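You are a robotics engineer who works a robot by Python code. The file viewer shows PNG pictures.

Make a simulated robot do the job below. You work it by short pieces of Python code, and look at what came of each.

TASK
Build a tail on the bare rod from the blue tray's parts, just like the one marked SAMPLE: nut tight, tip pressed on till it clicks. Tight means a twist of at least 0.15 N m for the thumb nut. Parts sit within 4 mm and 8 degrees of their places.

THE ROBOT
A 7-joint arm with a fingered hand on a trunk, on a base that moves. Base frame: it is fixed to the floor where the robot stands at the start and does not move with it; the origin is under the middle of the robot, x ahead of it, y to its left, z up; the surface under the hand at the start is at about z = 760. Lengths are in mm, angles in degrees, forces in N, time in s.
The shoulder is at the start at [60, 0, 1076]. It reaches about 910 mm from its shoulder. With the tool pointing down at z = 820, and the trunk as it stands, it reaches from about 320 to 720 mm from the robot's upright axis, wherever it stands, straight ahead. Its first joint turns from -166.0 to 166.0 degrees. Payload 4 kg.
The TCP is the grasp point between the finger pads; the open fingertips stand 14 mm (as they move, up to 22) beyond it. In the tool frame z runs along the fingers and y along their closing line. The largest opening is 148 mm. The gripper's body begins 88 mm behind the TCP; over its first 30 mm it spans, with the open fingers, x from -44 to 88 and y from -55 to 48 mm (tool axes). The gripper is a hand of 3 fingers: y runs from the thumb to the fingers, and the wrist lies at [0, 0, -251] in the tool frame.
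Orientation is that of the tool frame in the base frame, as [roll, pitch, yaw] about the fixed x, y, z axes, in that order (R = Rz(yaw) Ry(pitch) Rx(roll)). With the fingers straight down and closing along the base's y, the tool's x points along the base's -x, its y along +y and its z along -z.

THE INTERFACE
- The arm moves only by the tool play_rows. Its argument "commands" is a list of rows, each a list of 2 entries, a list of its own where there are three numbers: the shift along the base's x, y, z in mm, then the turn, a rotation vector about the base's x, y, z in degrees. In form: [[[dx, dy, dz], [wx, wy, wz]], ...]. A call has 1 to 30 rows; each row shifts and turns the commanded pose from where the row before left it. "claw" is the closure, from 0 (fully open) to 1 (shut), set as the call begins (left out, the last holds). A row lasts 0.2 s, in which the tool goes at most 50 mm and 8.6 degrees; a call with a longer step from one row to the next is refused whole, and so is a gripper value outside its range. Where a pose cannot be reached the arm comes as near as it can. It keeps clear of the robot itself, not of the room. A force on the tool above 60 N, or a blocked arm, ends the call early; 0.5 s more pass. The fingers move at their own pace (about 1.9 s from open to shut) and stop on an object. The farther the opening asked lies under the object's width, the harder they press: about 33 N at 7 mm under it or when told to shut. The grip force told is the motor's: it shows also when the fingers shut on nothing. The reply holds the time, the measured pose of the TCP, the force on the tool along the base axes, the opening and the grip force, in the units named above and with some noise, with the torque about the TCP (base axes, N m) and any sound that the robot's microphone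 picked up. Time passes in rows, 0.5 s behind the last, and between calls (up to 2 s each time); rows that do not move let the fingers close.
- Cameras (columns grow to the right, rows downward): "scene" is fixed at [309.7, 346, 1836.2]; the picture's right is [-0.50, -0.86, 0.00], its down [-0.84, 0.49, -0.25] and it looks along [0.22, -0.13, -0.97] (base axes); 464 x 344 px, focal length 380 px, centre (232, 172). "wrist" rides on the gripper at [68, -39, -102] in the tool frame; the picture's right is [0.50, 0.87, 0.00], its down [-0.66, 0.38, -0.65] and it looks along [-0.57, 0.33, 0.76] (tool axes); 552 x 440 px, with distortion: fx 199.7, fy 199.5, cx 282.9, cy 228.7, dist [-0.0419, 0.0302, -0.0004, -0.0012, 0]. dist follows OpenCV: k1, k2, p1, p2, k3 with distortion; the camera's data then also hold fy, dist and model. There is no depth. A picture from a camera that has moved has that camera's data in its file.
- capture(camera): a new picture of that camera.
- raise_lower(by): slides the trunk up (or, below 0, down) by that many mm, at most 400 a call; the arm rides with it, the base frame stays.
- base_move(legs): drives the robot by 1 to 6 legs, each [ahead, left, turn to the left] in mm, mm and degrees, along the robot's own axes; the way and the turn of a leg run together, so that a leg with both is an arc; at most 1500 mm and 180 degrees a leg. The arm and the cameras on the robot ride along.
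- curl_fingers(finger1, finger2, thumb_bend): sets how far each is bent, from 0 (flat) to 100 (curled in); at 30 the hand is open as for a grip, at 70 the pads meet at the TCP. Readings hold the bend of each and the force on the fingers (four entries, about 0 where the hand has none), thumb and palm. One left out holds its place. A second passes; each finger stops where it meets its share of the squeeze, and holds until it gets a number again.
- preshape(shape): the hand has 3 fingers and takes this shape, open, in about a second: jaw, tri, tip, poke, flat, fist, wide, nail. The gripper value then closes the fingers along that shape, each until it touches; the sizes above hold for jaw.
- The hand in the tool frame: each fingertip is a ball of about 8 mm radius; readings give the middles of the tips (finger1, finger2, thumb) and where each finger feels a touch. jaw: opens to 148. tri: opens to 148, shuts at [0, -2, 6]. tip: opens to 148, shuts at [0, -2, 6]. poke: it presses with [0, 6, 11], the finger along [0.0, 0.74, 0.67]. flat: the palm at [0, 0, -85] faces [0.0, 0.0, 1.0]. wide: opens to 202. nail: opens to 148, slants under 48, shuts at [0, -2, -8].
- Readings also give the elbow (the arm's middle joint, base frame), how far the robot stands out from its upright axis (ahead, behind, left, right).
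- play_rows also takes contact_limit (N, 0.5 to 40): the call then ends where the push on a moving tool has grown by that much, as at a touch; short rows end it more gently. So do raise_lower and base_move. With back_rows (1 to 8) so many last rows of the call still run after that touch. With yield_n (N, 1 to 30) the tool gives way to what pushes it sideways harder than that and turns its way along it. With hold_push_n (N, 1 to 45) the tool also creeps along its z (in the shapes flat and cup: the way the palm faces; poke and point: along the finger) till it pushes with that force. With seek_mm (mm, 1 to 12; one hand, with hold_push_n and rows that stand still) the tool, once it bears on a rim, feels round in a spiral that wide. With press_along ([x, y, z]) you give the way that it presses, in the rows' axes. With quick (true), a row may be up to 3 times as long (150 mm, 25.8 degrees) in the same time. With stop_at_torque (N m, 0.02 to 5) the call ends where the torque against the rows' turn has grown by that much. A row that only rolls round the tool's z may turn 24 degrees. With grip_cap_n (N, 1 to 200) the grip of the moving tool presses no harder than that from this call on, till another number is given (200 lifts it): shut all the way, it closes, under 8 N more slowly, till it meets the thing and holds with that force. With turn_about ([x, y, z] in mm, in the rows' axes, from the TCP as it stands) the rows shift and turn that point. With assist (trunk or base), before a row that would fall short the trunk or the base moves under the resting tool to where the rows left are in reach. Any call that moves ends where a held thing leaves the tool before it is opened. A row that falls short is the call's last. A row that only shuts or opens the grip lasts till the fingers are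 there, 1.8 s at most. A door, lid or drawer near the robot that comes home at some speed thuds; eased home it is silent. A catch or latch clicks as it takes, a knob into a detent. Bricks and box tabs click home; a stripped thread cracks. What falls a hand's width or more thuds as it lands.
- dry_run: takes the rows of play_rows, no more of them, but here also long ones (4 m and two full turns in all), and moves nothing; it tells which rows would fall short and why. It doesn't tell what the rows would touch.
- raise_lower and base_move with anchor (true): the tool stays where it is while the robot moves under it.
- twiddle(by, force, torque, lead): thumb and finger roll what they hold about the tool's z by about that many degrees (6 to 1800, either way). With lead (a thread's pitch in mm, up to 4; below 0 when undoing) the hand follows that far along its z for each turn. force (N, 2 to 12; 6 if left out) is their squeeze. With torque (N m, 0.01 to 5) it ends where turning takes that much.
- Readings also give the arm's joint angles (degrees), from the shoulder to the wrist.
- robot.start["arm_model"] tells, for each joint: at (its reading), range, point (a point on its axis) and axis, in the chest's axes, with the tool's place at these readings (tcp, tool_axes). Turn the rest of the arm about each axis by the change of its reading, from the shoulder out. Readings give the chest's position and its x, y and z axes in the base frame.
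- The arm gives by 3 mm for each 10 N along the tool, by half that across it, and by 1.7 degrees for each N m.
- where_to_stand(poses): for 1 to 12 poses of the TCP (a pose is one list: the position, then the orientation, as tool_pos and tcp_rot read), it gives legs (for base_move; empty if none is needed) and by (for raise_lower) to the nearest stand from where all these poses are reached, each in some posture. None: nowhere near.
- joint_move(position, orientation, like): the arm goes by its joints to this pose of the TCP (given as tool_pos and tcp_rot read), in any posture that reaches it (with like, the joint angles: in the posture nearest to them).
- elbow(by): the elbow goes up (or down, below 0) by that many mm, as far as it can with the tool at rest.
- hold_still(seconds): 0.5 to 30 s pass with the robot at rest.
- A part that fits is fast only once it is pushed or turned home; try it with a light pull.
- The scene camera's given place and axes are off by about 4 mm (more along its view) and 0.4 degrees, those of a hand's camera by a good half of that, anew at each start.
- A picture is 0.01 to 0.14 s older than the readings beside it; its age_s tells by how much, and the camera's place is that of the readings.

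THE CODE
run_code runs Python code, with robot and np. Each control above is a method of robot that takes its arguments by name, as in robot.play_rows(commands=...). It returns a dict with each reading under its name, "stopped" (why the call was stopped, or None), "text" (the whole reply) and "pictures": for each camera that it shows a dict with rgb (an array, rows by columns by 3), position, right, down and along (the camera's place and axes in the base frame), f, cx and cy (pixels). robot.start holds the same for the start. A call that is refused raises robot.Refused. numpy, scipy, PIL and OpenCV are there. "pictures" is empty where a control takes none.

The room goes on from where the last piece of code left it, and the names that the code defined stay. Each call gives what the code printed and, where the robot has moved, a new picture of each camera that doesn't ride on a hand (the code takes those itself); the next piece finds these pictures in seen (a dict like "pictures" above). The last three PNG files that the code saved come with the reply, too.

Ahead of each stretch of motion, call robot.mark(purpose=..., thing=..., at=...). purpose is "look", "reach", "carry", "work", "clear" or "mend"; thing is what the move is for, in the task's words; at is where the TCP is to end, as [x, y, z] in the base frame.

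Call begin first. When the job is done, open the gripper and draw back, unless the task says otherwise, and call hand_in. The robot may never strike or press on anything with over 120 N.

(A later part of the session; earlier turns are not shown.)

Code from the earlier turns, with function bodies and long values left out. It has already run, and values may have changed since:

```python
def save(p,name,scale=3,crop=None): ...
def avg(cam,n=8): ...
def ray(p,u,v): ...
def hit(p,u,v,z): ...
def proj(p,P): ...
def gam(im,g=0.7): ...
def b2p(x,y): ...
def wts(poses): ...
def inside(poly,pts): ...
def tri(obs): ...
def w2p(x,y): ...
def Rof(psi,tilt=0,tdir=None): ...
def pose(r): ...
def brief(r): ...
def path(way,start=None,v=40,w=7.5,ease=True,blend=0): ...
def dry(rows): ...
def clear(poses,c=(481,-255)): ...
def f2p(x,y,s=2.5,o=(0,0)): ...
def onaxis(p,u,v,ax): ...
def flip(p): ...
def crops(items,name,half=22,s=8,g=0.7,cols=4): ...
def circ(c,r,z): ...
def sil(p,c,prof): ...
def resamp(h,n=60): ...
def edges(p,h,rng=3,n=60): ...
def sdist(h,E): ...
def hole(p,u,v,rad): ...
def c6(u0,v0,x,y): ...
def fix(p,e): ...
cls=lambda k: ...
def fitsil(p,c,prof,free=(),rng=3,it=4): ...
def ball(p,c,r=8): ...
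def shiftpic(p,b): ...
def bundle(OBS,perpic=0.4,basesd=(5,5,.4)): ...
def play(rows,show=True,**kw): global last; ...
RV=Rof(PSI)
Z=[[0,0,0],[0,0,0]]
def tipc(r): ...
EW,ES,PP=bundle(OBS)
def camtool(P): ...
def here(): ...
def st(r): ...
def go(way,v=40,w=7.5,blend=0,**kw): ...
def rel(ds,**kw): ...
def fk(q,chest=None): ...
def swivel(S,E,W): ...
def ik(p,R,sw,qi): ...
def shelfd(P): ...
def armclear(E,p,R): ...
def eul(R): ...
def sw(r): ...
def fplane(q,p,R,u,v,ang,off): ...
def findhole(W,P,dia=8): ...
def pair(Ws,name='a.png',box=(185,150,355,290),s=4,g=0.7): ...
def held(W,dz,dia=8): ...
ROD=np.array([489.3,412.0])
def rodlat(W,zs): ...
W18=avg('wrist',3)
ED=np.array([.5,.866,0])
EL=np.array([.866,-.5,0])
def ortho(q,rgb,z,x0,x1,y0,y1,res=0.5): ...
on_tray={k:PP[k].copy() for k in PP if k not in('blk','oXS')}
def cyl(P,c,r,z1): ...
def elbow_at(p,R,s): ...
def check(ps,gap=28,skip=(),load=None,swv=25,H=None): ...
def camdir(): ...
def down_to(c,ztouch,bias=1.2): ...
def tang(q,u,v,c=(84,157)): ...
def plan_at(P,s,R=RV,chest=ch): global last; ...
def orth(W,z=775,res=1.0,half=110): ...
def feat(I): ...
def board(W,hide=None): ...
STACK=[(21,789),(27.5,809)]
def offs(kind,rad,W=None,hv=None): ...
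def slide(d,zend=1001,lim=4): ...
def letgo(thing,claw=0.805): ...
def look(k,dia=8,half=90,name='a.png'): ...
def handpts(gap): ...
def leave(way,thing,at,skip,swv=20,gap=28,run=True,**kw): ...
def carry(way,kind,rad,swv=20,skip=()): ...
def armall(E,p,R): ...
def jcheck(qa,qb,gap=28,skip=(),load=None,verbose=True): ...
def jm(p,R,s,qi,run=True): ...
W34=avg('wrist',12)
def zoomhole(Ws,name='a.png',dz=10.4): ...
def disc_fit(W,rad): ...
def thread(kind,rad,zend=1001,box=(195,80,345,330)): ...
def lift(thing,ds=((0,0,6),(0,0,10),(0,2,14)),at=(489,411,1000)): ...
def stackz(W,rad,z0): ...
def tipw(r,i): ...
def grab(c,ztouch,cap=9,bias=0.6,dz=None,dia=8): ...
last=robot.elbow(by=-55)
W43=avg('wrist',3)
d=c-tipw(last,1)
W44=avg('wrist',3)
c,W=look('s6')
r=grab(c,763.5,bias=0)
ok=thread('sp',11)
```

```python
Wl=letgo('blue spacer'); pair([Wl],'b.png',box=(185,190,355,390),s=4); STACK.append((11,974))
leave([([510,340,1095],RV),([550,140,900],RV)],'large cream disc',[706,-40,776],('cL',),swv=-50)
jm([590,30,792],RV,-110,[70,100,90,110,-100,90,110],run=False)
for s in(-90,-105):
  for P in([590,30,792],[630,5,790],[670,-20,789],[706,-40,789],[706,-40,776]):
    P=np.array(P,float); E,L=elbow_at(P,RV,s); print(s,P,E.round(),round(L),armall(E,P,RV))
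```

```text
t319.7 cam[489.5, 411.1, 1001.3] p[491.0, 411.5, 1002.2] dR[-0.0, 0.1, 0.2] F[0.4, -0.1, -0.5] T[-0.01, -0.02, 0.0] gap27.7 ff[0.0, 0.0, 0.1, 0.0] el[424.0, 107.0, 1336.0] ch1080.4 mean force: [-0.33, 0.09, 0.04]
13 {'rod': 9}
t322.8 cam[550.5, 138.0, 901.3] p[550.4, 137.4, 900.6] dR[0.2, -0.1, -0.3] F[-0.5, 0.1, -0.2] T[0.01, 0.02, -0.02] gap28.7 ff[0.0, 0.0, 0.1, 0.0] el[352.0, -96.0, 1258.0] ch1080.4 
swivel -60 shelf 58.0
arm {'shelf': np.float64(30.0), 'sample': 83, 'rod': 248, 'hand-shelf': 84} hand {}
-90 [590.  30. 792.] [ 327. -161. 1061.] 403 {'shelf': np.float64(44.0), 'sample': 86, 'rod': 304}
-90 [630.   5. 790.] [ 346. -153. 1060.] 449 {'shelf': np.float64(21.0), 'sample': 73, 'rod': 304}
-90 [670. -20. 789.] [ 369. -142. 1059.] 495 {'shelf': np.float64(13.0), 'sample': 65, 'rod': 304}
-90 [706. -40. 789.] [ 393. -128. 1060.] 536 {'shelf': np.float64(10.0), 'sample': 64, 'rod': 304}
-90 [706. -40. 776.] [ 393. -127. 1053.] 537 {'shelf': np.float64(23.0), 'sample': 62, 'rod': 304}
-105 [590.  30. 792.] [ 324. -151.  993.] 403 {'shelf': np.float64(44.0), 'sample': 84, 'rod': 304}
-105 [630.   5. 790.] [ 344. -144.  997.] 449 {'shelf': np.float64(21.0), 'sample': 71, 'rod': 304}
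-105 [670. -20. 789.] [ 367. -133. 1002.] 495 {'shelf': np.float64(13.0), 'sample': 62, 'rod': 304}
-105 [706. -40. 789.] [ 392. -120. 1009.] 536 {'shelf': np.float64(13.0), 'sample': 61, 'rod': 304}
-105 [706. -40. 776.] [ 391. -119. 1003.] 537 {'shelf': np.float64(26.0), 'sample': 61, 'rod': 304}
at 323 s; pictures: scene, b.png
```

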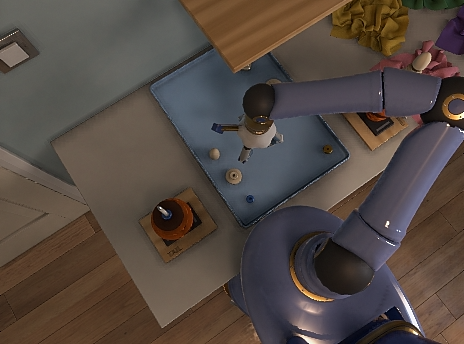

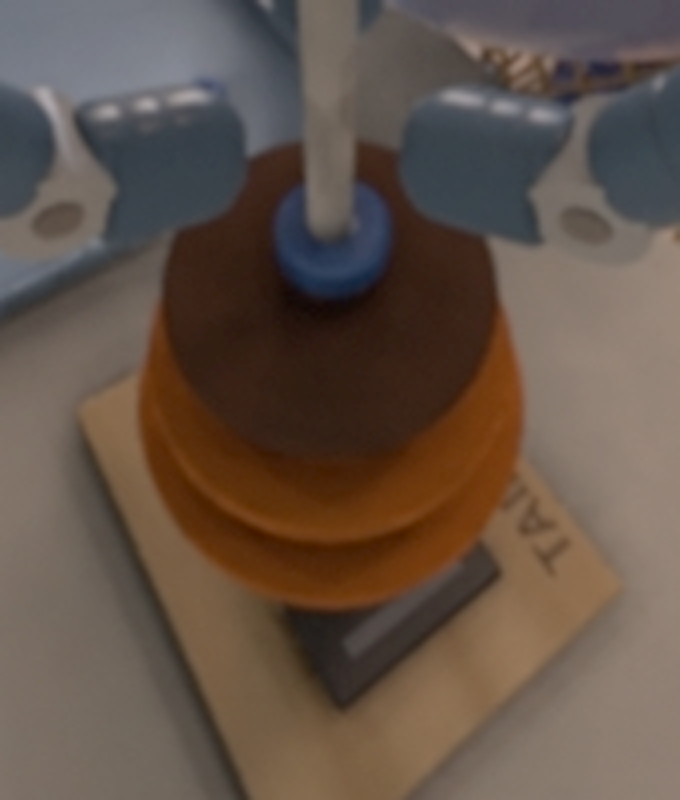

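```python
jm([590,30,792],RV,-112,[70,100,90,110,-100,90,110]); assert sw(last)<-100
c=PP['cL']
r=go([([640,0,789],RV),([c[0],c[1],789],RV)],v=30); print(sw(r),armall(r['elbow'],*here()))
c,W=look('cL',half=110)
```

```text
arm {'shelf': np.float64(30.0), 'sample': 83, 'rod': 248, 'hand-shelf': 83} hand {}
t324.6 cam[589.9, 29.3, 791.5] p[590.7, 29.3, 791.3] dR[0.2, 0.2, 0.1] F[-1.2, 0.7, 0.6] T[-0.05, -0.03, 0.01] gap28.7 ff[0.0, 0.0, 0.0, 0.0] el[324.0, -148.0, 989.0] ch1080.4  [75.6, 106.4, 94.2, 117.4, -102.6, 101.1, 100.0] -106 {'shelf': np.float64(44.0), 'sample': 84, 'rod': 304}
t326.2 cam[706.5, -38.2, 788.3] p[706.8, -37.7, 788.4] dR[-0.2, -0.0, 0.0] F[0.2, 1.1, 0.7] T[0.01, 0.01, 0.0] gap28.7 ff[0.1, 0.1, 0.0, 0.0] el[393.0, -122.0, 1041.0] ch1079.1 
-96 {'shelf': np.float64(14.0), 'sample': 64, 'rod': 305}
cL [706.7 -39.2 783.9] hand [706.5 -38.2 788.3]
at 326 s; pictures: scene, a.png
```

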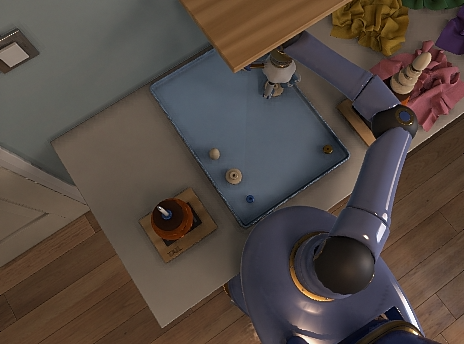

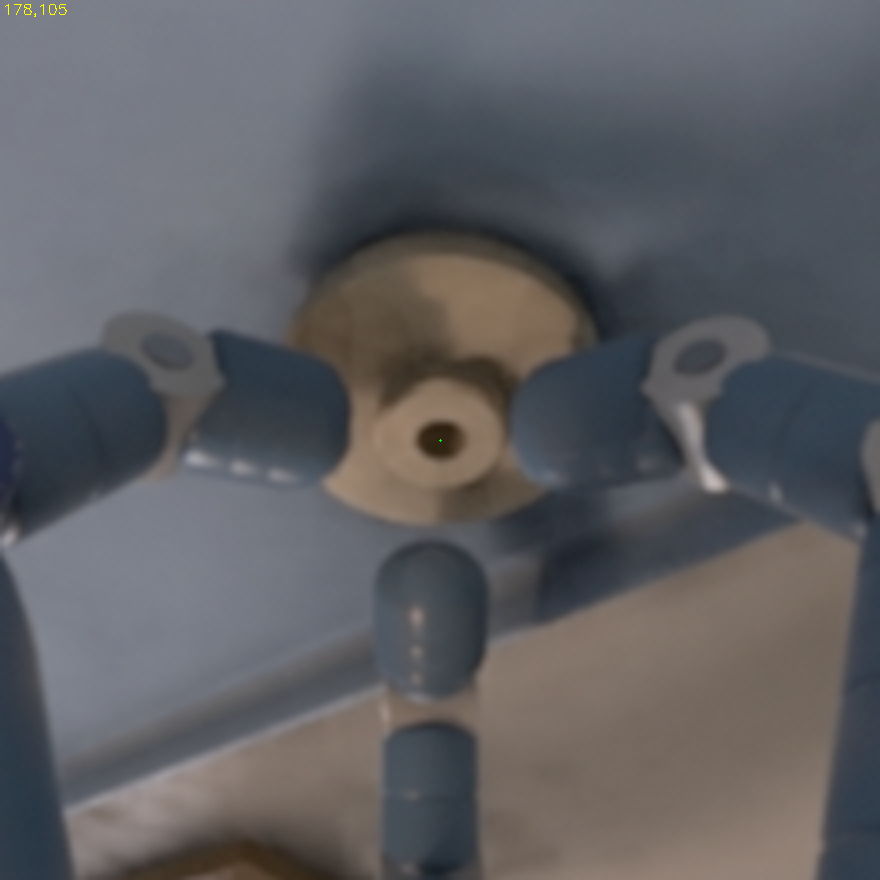

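```python
r=grab(c,775,cap=10); del on_tray['cL']
lift('large cream disc',((0,0,6),(-10,5,2),(-25,13,0),(-30,15,0),(-25,13,0))); print(sw(last),armall(last['elbow'],*here()))
carry([([580,25,795],RV),([550,70,860],RV),([510,320,1108],RV)],'disc',29,swv=-90)
ok=thread('disc',29,zend=998); print(ok)
```

```text
t328.1 cam[707.5, -41.4, 775.5] p[707.5, -39.4, 774.8] dR[-0.2, -0.2, 0.1] F[0.6, -0.3, 1.9] T[0.02, 0.02, -0.05] gap28.9 ff[0.4, 0.0, 0.8, 0.1] el[395.0, -124.0, 1033.0] ch1079.1 stopped in row 7: the force on the tool changed by as much as was asked; the commanded pose now lies on the row's line, as far along as the tool got
  off centre [0.7 1.  0. ]
t329.4 cam[706.8, -41.6, 775.7] p[706.8, -41.2, 775.1] dR[-0.3, -0.2, 0.1] F[-0.2, -0.1, 1.6] T[0.02, -0.02, 0.02] gap18.6 ff[6.3, 3.9, 5.3, 0.1] el[395.0, -124.0, 1033.0] ch1079.1 mean force: [-0.12, -0.06, 1.46]
(array([ 1.25715676, -0.66472432, -8.8       ]), np.float64(16.3632936922041)) [[10.2, 5.8, -6.8], [-8.0, 4.8, -8.0], [2.1, -11.9, -7.7]]
t330.9 cam[619.3, 2.5, 784.6] p[620.8, 3.7, 784.2] dR[-0.5, -0.3, 0.1] F[0.4, 1.1, -0.7] T[-0.04, 0.02, -0.02] gap17.9 ff[8.9, 6.5, 6.3, 0.0] el[334.0, -152.0, 1032.0] ch1080.9 
-96 {'shelf': np.float64(32.0), 'sample': 76, 'rod': 305}
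17 {'rod': 10, 'shelf': 32}
t334.7 cam[487.1, 412.6, 1092.2] p[487.4, 413.9, 1092.9] dR[0.3, 0.2, 0.0] F[0.3, 0.1, -1.2] T[-0.03, 0.0, 0.0] gap17.7 ff[11.8, 8.3, 8.2, 0.0] el[438.0, 91.0, 1319.0] ch1078.8 
  hole off the rod: side -1.6 depth -0.8 (z 1092.2)
t335.4 cam[489.6, 411.2, 1086.9] p[489.1, 413.4, 1086.9] dR[0.5, 0.1, 0.1] F[0.4, 0.1, -0.4] T[0.03, -0.02, 0.0] gap17.7 ff[12.0, 8.3, 8.1, 0.0] el[440.0, 93.0, 1317.0] ch1078.7 
  hole off the rod: side -0.0 depth 0.1 (z 1086.9)
t336.7 cam[488.0, 413.2, 1083.5] p[489.8, 413.0, 1084.6] dR[0.4, 0.1, 0.1] F[0.5, 0.9, 0.1] T[0.01, -0.03, -0.02] gap18.4 ff[9.1, 5.5, 6.7, 0.1] el[439.0, 94.0, 1318.0] ch1078.6 stopped in row 5: the force on the tool changed by as much as was asked; the commanded pose now lies on the row's line, as far along as the tool got
  hole off the rod: side -0.9 depth 1.0 (z 1083.5)
t340.9 cam[488.9, 411.6, 996.8] p[489.8, 411.1, 997.5] dR[0.5, 0.1, 0.2] F[-0.7, -0.6, 1.0] T[0.02, 0.0, 0.02] gap17.5 ff[8.2, 6.2, 6.1, 0.0] el[455.0, 90.0, 1304.0] ch1078.7 
  hole off the rod: side 1.1 depth -1.1 (z 996.8)
True
at 341 s; pictures: scene, a.png
```

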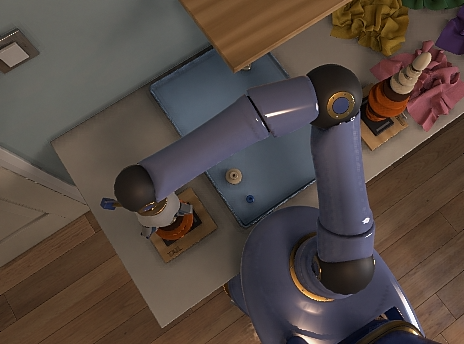

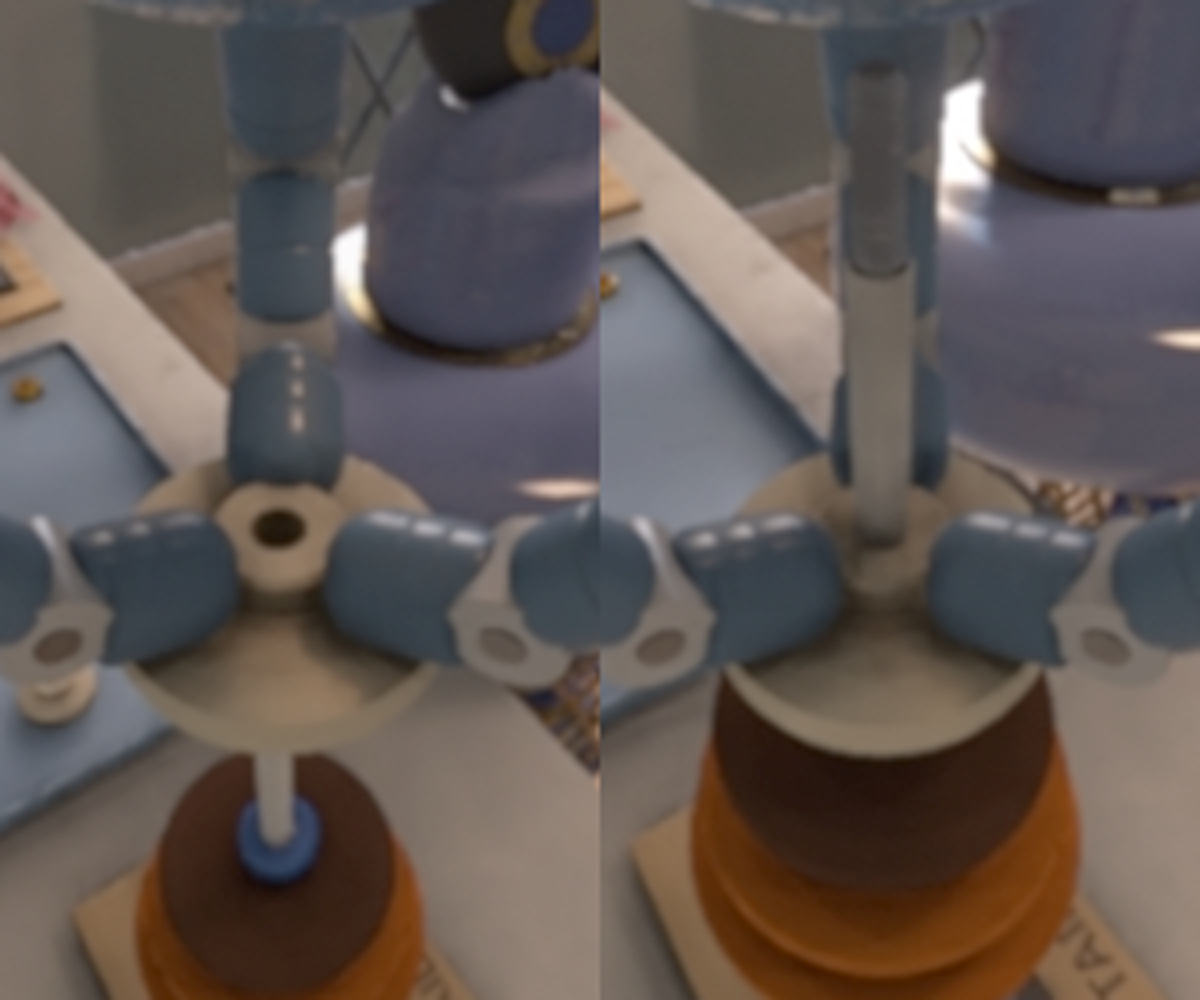

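```python
Wl=letgo('large cream disc'); pair([Wl],'b.png',box=(185,160,355,390),s=4); STACK.append((29,994)); print('hub top',stackz(Wl,29,994))
last=robot.raise_lower(by=55); print(st(last))
c=PP['s7']; way=[([490,330,1095],RV),([470,225,900],RV),([c[0]+2,c[1]+1,812],RV),([c[0],c[1],787],RV)]
p,R=here(); rows,ps=path([([p[0],p[1],1106],R)]+way+[([c[0],c[1],762],RV)],start=(p,R),blend=.6); t=dry(rows)
print(check(ps,skip=('s7',),swv=-60),min(min(cyl(a+handpts(28)[:,:3]@b.T,ROD,r_,z_).min()-28 for r_,z_ in STACK) for a,b in ps[3:]))
```

```text
t342.2 cam[488.9, 411.6, 996.9] p[489.9, 411.2, 997.6] dR[0.5, 0.1, 0.1] F[0.0, 0.5, 0.8] T[0.02, 0.01, 0.01] gap28.1 ff[0.0, 0.1, 0.1, 0.0] el[455.0, 90.0, 1304.0] ch1078.7 mean force: [-0.12, -0.33, -0.02]
hub top [9.933e+02 2.810e+01 7.000e-01]
t343.5 cam[490.8, 411.0, 1053.4] p[488.6, 411.5, 1053.2] dR[0.6, 0.0, 0.1] F[-0.9, 0.1, -0.5] T[0.06, 0.0, 0.02] gap28.2 ff[0.1, 0.0, 0.0, 0.1] el[453.0, 92.0, 1359.0] ch1133.9 
DRY every row is in reach
fingertips at the last pose, as now bent (base frame): [[470.0, 201.0, 770.0], [437.0, 182.0, 770.0], [437.0, 220.0, 770.0]]
{'rod': 8, 'cM': 5} 49.13908263574736
at 344 s; pictures: scene, b.png
```

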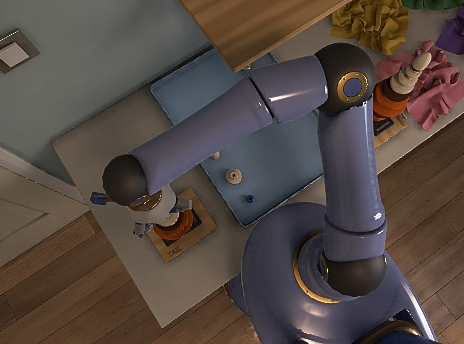

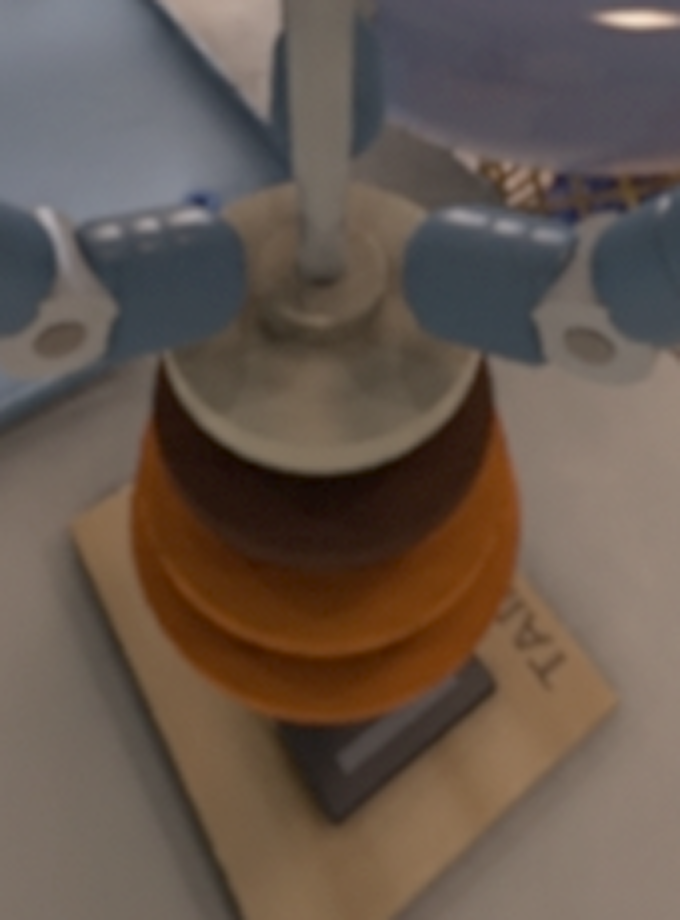

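```python
leave(way,'blue spacer',[c[0],c[1],765],('s7',),swv=-60,claw=0.81); print(last['joint angles'])
c,W=look('s7',half=110)
```

```text
14 {'rod': 8, 'cM': 22}
t346.8 cam[449.2, 202.8, 786.3] p[450.4, 203.0, 786.2] dR[-0.1, 0.1, 0.1] F[-0.7, -0.3, 0.2] T[-0.03, -0.04, -0.01] gap28.2 ff[0.0, 0.0, 0.1, 0.1] el[452.0, -65.0, 1220.0] ch1135.1 
swivel -60 shelf 158.0
[47.8, 72.0, 58.1, 145.6, -106.5, 57.5, 157.3]
s7 [448.5 201.4 774.6] hand [449.2 202.8 786.3]
at 347 s; pictures: scene, a.png
```

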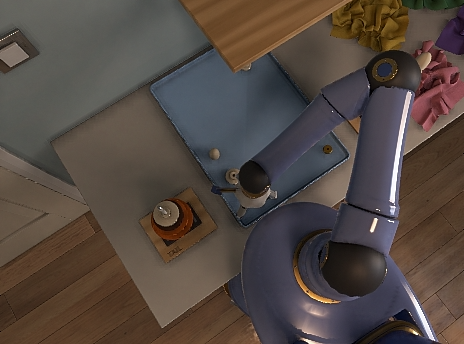

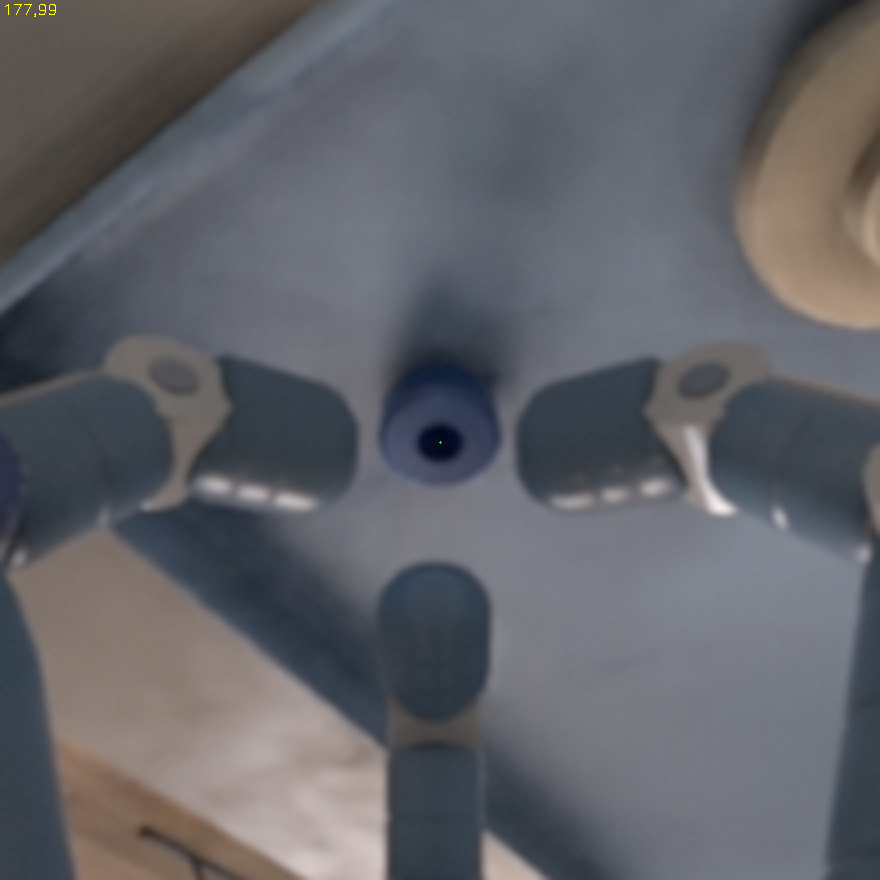

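```python
r=grab(c,763.5,bias=0.3); del on_tray['s7']; lift('blue spacer',((0,0,6),(1,0,12),(8,2,14)))
carry([([480,225,850],RV),([490,250,950],RV),([495,335,1095],RV)],'sp',11,swv=-60)
ok=thread('sp',11,zend=997); print(ok)
```

```text
t348.8 cam[447.8, 200.8, 762.3] p[448.1, 201.8, 764.2] dR[-0.1, -0.0, 0.0] F[-0.6, 0.8, 1.5] T[0.01, 0.0, 0.01] gap28.3 ff[0.5, 0.4, 0.7, 0.1] el[456.0, -67.0, 1201.0] ch1135.0 stopped in row 8: the force on the tool changed by as much as was asked; the commanded pose now lies on the row's line, as far along as the tool got
  off centre [2.4 0.9 0. ]
t349.3 cam[448.7, 200.4, 764.1] p[448.5, 200.1, 764.9] dR[-0.2, 0.1, 0.0] F[0.1, -0.4, -0.1] T[-0.02, -0.01, -0.03] gap28.1 ff[0.0, 0.1, 0.0, 0.1] el[455.0, -65.0, 1203.0] ch1135.0 
  off centre [0.8 2.1 0. ]
t350.8 cam[449.2, 200.6, 765.5] p[448.8, 200.6, 764.5] dR[-0.3, 0.1, 0.1] F[1.0, -0.3, 0.5] T[-0.04, 0.03, 0.0] gap18.8 ff[6.5, 5.6, 5.4, 0.1] el[456.0, -64.0, 1198.0] ch1135.1 mean force: [-0.16, 0.02, 0.08]
(array([ 0.07146223, -0.26812977, -9.33333333]), np.float64(15.837669009670115)) [[10.4, 5.3, -8.6], [-7.8, 5.0, -9.6], [0.9, -10.9, -9.2]]
t351.9 cam[458.3, 201.8, 795.5] p[456.9, 200.3, 794.9] dR[-0.2, -0.0, 0.1] F[0.0, -0.2, 0.2] T[-0.03, -0.01, -0.02] gap18.8 ff[6.5, 5.6, 5.4, 0.0] el[448.0, -64.0, 1232.0] ch1135.0 
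13 {'rod': 12, 'cM': 28}
t355.0 cam[489.8, 411.8, 1087.0] p[488.7, 412.7, 1087.4] dR[0.1, 0.2, 0.1] F[0.4, 0.0, -1.0] T[0.0, 0.0, 0.03] gap17.7 ff[9.6, 7.5, 8.6, 0.0] el[438.0, 95.0, 1374.0] ch1134.9 
  hole off the rod: side -0.7 depth 1.1 (z 1087.0)
t359.3 cam[488.8, 410.1, 997.5] p[488.2, 411.7, 998.1] dR[0.1, 0.3, 0.1] F[0.3, -0.5, 0.3] T[-0.02, 0.01, 0.02] gap17.9 ff[10.9, 8.6, 8.9, 0.1] el[456.0, 106.0, 1357.0] ch1134.9 
  hole off the rod: side 0.5 depth 0.8 (z 997.5)
True
at 359 s; pictures: scene, a.png
```

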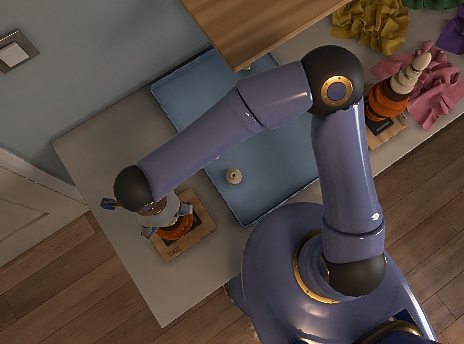

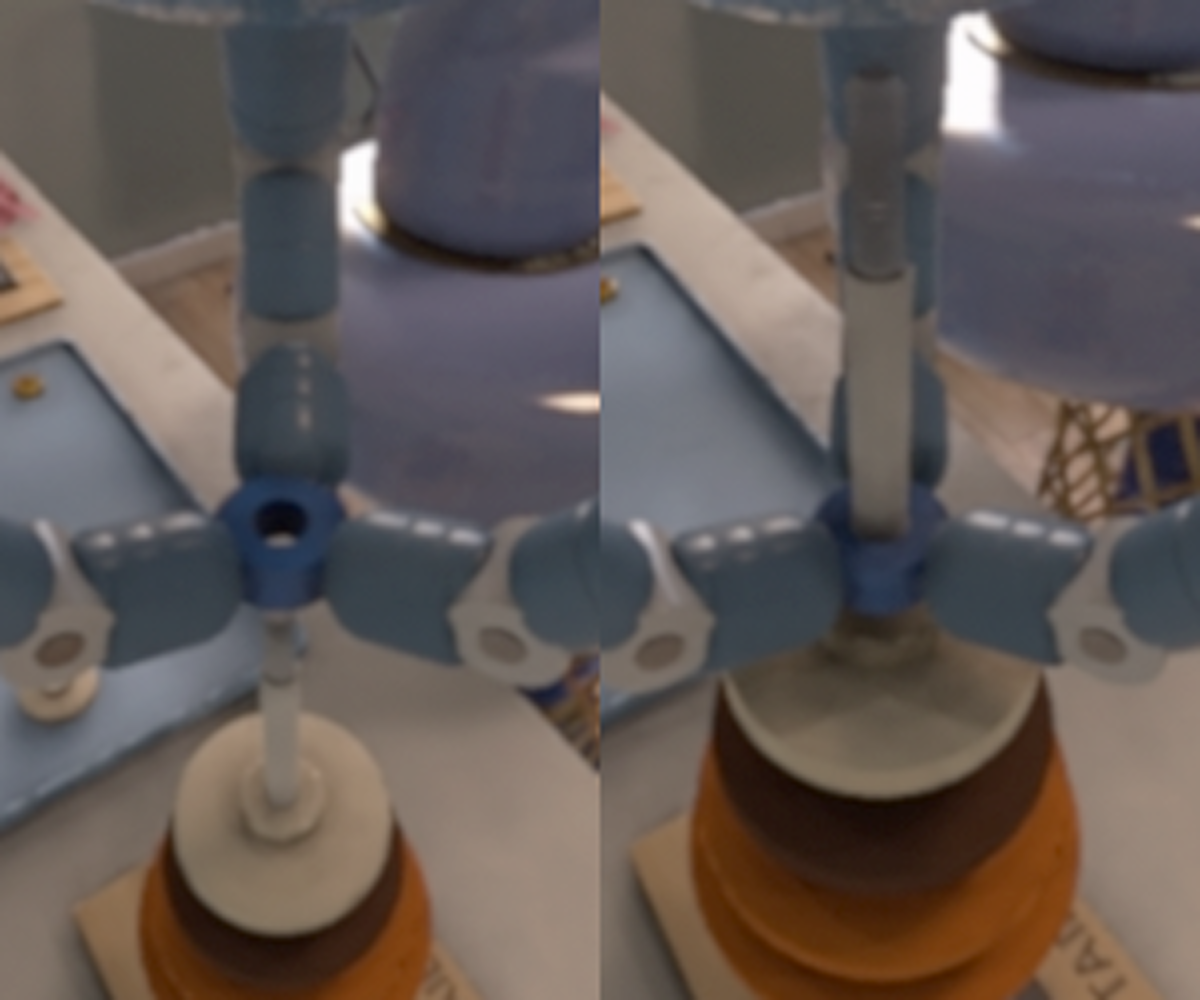

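```python
Wl=letgo('blue spacer',claw=0.815); pair([Wl],'b.png',box=(185,160,355,390),s=4); STACK.append((11,1004))
c=PP['cM']; Rs=Rof(-135)
print(check([(np.array([c[0],c[1],z]),Rs) for z in(797,774)],skip=('cM',),swv=-55),check([(np.array([c[0],c[1],z]),RV) for z in(797,774)],skip=('cM',),swv=-55))
leave([([500,330,1095],RV),([515,225,900],Rs),([c[0]-2,c[1]+1,815],Rs),([c[0],c[1],796],Rs)],'middle cream disc',[c[0],c[1],776],('cM',),swv=-55,claw=0.825)
c,W=look('cM',half=110)
```

```text
t360.5 cam[488.9, 409.9, 998.0] p[488.2, 411.6, 998.5] dR[0.2, 0.2, 0.1] F[-0.3, -0.5, 0.3] T[-0.02, 0.04, 0.0] gap26.4 ff[0.0, 0.0, 0.0, 0.0] el[459.0, 105.0, 1361.0] ch1134.9 mean force: [0.13, 0.08, -0.06]
{'egg': 12} {'egg': 0}
15 {'rod': 8, 'egg': 18}
t364.0 cam[528.7, 208.8, 798.7] p[528.4, 209.9, 799.7] dR[-0.3, -0.0, -15.2] F[0.3, -0.7, -0.3] T[-0.04, -0.02, -0.01] gap26.7 ff[0.0, 0.0, 0.0, 0.0] el[464.0, -28.0, 1254.0] ch1133.6 
swivel -53 shelf 95.0
cM [528.3 208.2 783.9] hand [528.7 208.8 798.7]
at 364 s; pictures: scene, b.png, a.png
```

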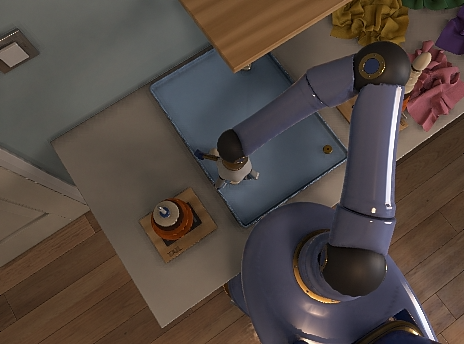

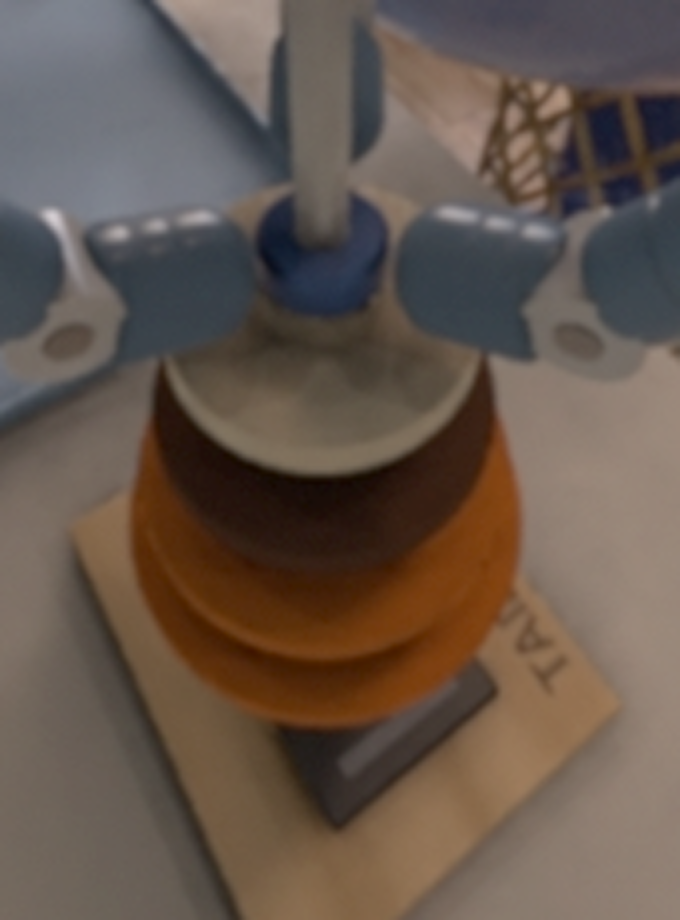

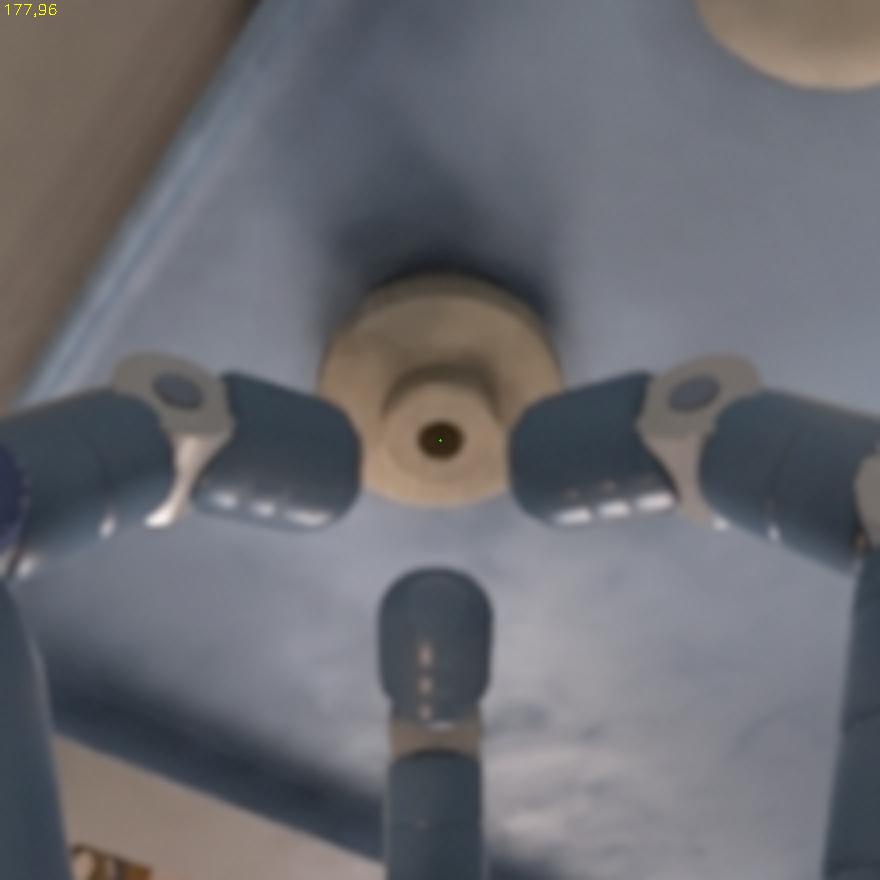

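```python
r=grab(c,774.5,cap=10,bias=0.3); del on_tray['cM']; lift('middle cream disc',((0,0,6),(-1,0,10),(-4,0,14)),at=(489,411,1015))
carry([([512,220,880],Rs),([500,325,1108],RV)],'disc',24,swv=-55)
ok=thread('disc',24,zend=1016); print(ok)
```

```text
t365.9 cam[527.4, 208.8, 775.3] p[528.9, 208.4, 777.0] dR[-0.2, -0.2, -15.1] F[-0.5, 0.4, 1.2] T[-0.02, 0.0, -0.01] gap26.4 ff[0.1, 0.5, 0.4, 0.0] el[472.0, -30.0, 1240.0] ch1133.4 stopped in row 7: the force on the tool changed by as much as was asked; the commanded pose now lies on the row's line, as far along as the tool got
  off centre [1.4 0.4 0. ]
t367.3 cam[530.1, 208.3, 775.9] p[529.4, 208.4, 775.6] dR[-0.2, -0.1, -15.0] F[0.3, -0.1, 1.0] T[0.02, 0.03, 0.02] gap18.4 ff[7.6, 7.9, 7.4, 0.0] el[471.0, -31.0, 1240.0] ch1133.5 mean force: [0.17, 0.04, 0.07]
(array([ 0.04240786,  0.40842217, -9.36666667]), np.float64(15.910268937478296)) [[9.0, 5.9, -9.6], [-10.0, 3.5, -8.4], [-0.9, -11.7, -7.9]]
t368.4 cam[524.7, 208.2, 806.2] p[523.2, 209.8, 804.3] dR[-0.3, -0.2, -15.1] F[-0.5, 0.3, 0.7] T[-0.05, -0.03, 0.0] gap18.1 ff[7.8, 7.2, 7.5, 0.1] el[459.0, -32.0, 1268.0] ch1133.5 
13 {'rod': 10, 'egg': 27}
t371.5 cam[490.6, 411.3, 1093.7] p[490.7, 412.1, 1093.7] dR[0.2, -0.1, -0.3] F[-0.4, 0.2, -1.6] T[0.01, -0.02, -0.01] gap17.9 ff[8.2, 9.1, 9.1, 0.0] el[425.0, 97.0, 1392.0] ch1133.8 
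  hole off the rod: side -0.3 depth -2.8 (z 1093.7)
t372.4 cam[489.9, 414.0, 1088.9] p[490.3, 414.8, 1088.8] dR[0.3, -0.1, -0.3] F[0.9, -0.3, -0.2] T[0.04, 0.0, 0.01] gap17.9 ff[8.1, 9.1, 9.1, 0.1] el[424.0, 96.0, 1391.0] ch1133.7 
  hole off the rod: side -0.5 depth -0.6 (z 1088.9)
t373.8 cam[492.1, 413.3, 1083.4] p[491.9, 415.2, 1083.1] dR[0.3, -0.1, -0.3] F[0.6, 0.0, 2.7] T[0.0, -0.02, 0.03] gap18.3 ff[9.4, 10.3, 10.6, 0.0] el[422.0, 98.0, 1389.0] ch1133.7 stopped in row 5: the force on the tool changed by as much as was asked; the commanded pose now lies on the row's line, as far along as the tool got
  hole off the rod: side 0.4 depth 0.3 (z 1083.4)
t375.8 cam[491.4, 412.7, 1063.2] p[490.3, 414.3, 1062.6] dR[0.3, -0.1, -0.3] F[-1.3, -1.3, 1.9] T[0.02, 0.06, -0.02] gap18.4 ff[8.6, 11.1, 9.3, 0.0] el[428.0, 101.0, 1385.0] ch1133.7 stopped in row 8: the force on the tool changed by as much as was asked; the commanded pose now lies on the row's line, as far along as the tool got
  hole off the rod: side -0.5 depth -0.8 (z 1063.2)
t377.0 cam[491.8, 412.6, 1063.3] p[490.6, 414.2, 1062.6] dR[0.3, -0.1, -0.3] F[0.0, -1.1, 0.3] T[-0.02, -0.03, 0.03] gap18.4 ff[8.3, 11.2, 9.4, 0.0] el[428.0, 101.0, 1385.0] ch1133.7 
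t378.1 cam[491.6, 412.7, 1063.2] p[490.5, 414.3, 1062.6] dR[0.3, -0.1, -0.3] F[-0.1, -1.6, 1.3] T[-0.01, 0.05, -0.01] gap18.3 ff[8.6, 11.3, 9.8, 0.1] el[426.0, 100.0, 1389.0] ch1133.7 stopped in row 3: the force on the tool changed by as much as was asked; the commanded pose now lies on the row's line, as far along as the tool got
  hole off the rod: side -0.4 depth -0.8 (z 1063.2)
False
at 378 s; pictures: scene, a.png
```

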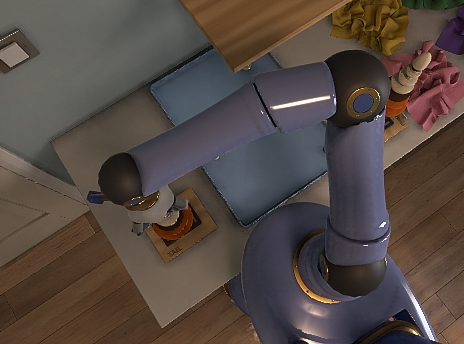

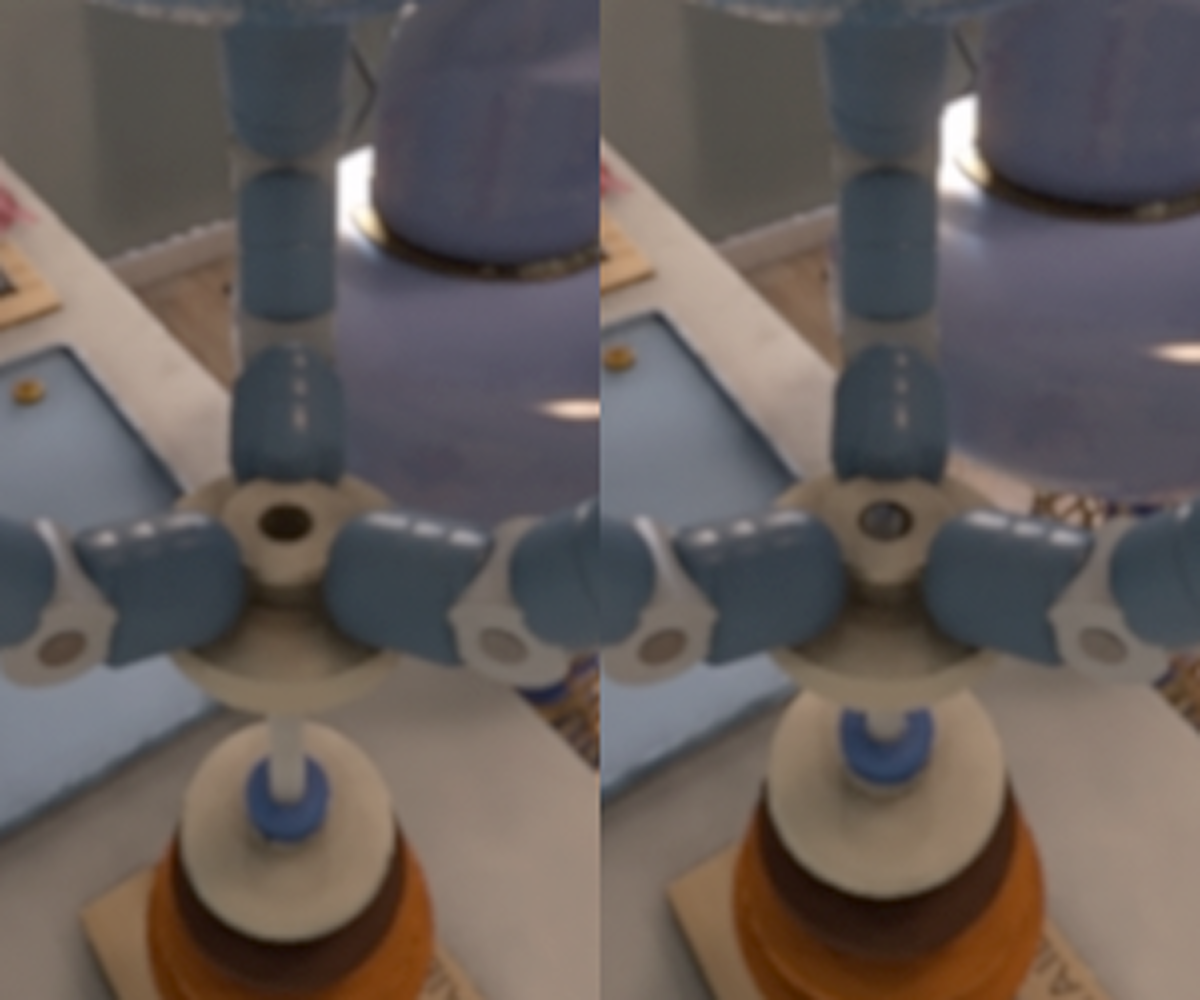

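```python
W45=avg('wrist',10); print(disc_fit(W45,23.5),disc_fit(W45,23),held(W45,10.4)); zoomhole([W18,W34,W45]); pair([W45],'b.png',box=(225,175,310,270),s=10)
```

```text
[-3.02 -1.96  7.16 -2.08 -1.64] [-1.88 -0.66  9.86 -0.4  -1.5 ] [ 8.850262   11.35436823 10.4       ]
at 378 s; pictures: a.png, b.png
```

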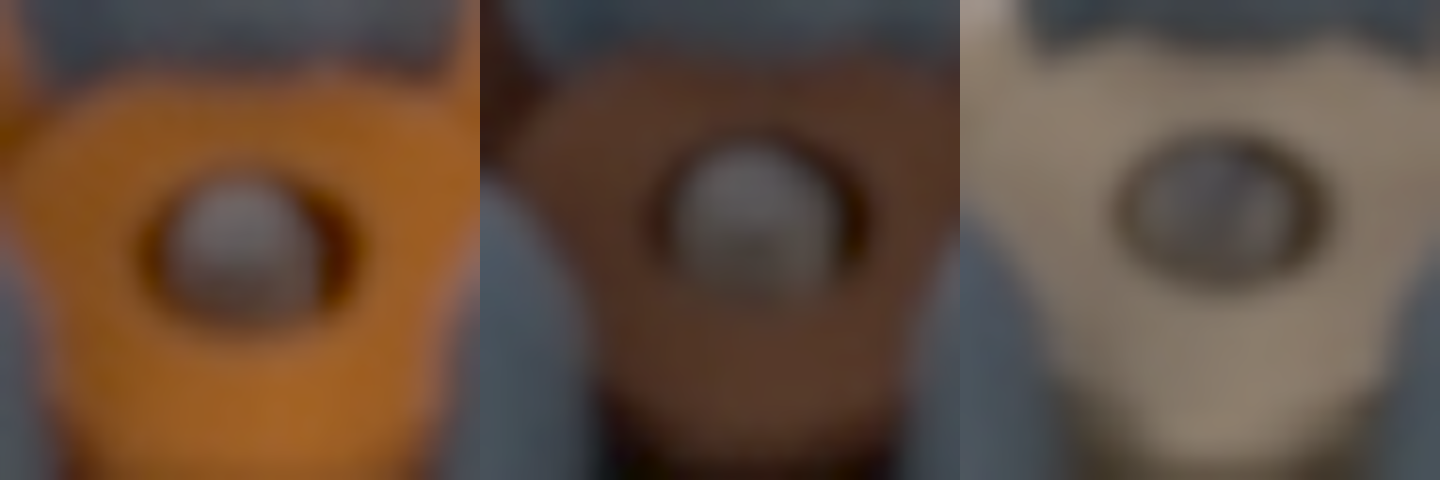

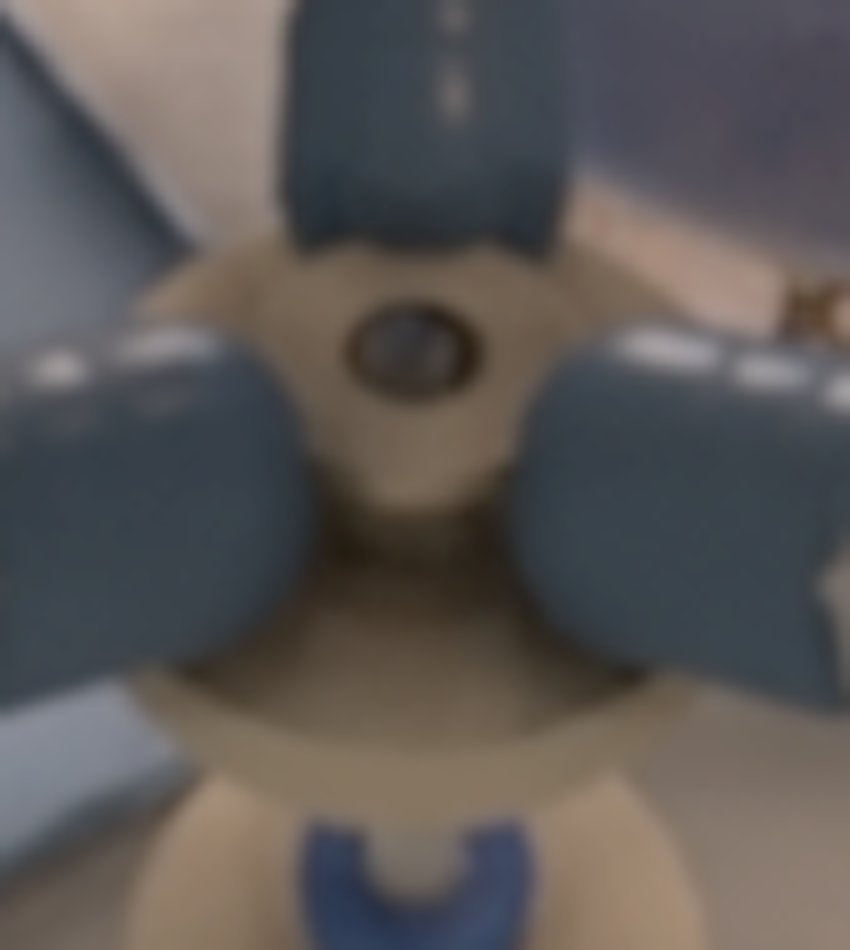

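```python
r=slide(-1.3*ED+0.4*EL,zend=1016); pair([avg('wrist',3)],box=(195,100,345,330),s=4)
```

```text
t379.2 cam[490.8, 413.1, 1061.7] p[490.2, 412.5, 1063.0] dR[0.3, -0.1, -0.3] F[0.4, -0.1, 1.7] T[0.02, 0.01, 0.03] gap18.3 ff[9.1, 10.7, 10.2, 0.1] el[425.0, 103.0, 1385.0] ch1133.7 stopped in row 3: the force on the tool changed by as much as was asked; the commanded pose now lies on the row's line, as far along as the tool got
at 379 s; pictures: scene, a.png
```

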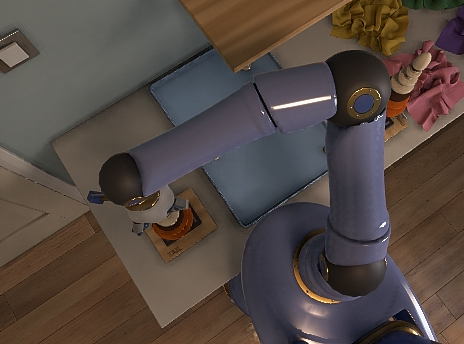

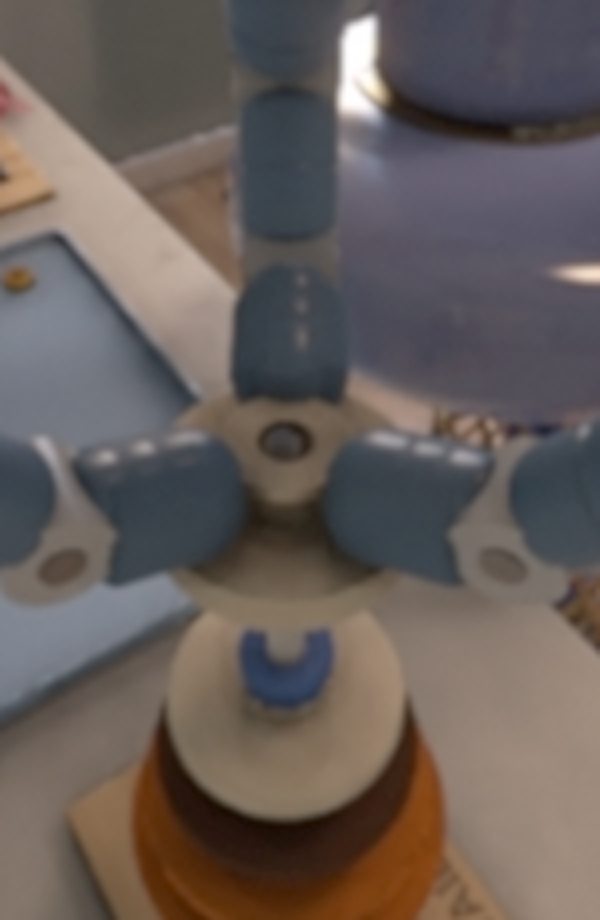

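```python
r=play([Z]*3,hold_push_n=4,seek_mm=2); pair([avg('wrist',3)],box=(195,100,345,330),s=4)
```

```text
t400.7 cam[490.1, 411.5, 1017.3] p[490.5, 412.4, 1017.6] dR[0.3, -0.0, -0.4] F[0.4, -1.0, -0.9] T[0.02, 0.05, 0.02] gap18.0 ff[8.4, 11.3, 8.3, 0.0] el[430.0, 117.0, 1385.0] ch1133.7 mean force: [-0.01, -0.52, 0.98] | the tool went since the first touch: [0.6, -0.3, -45.7]
at 401 s; pictures: scene, a.png
```

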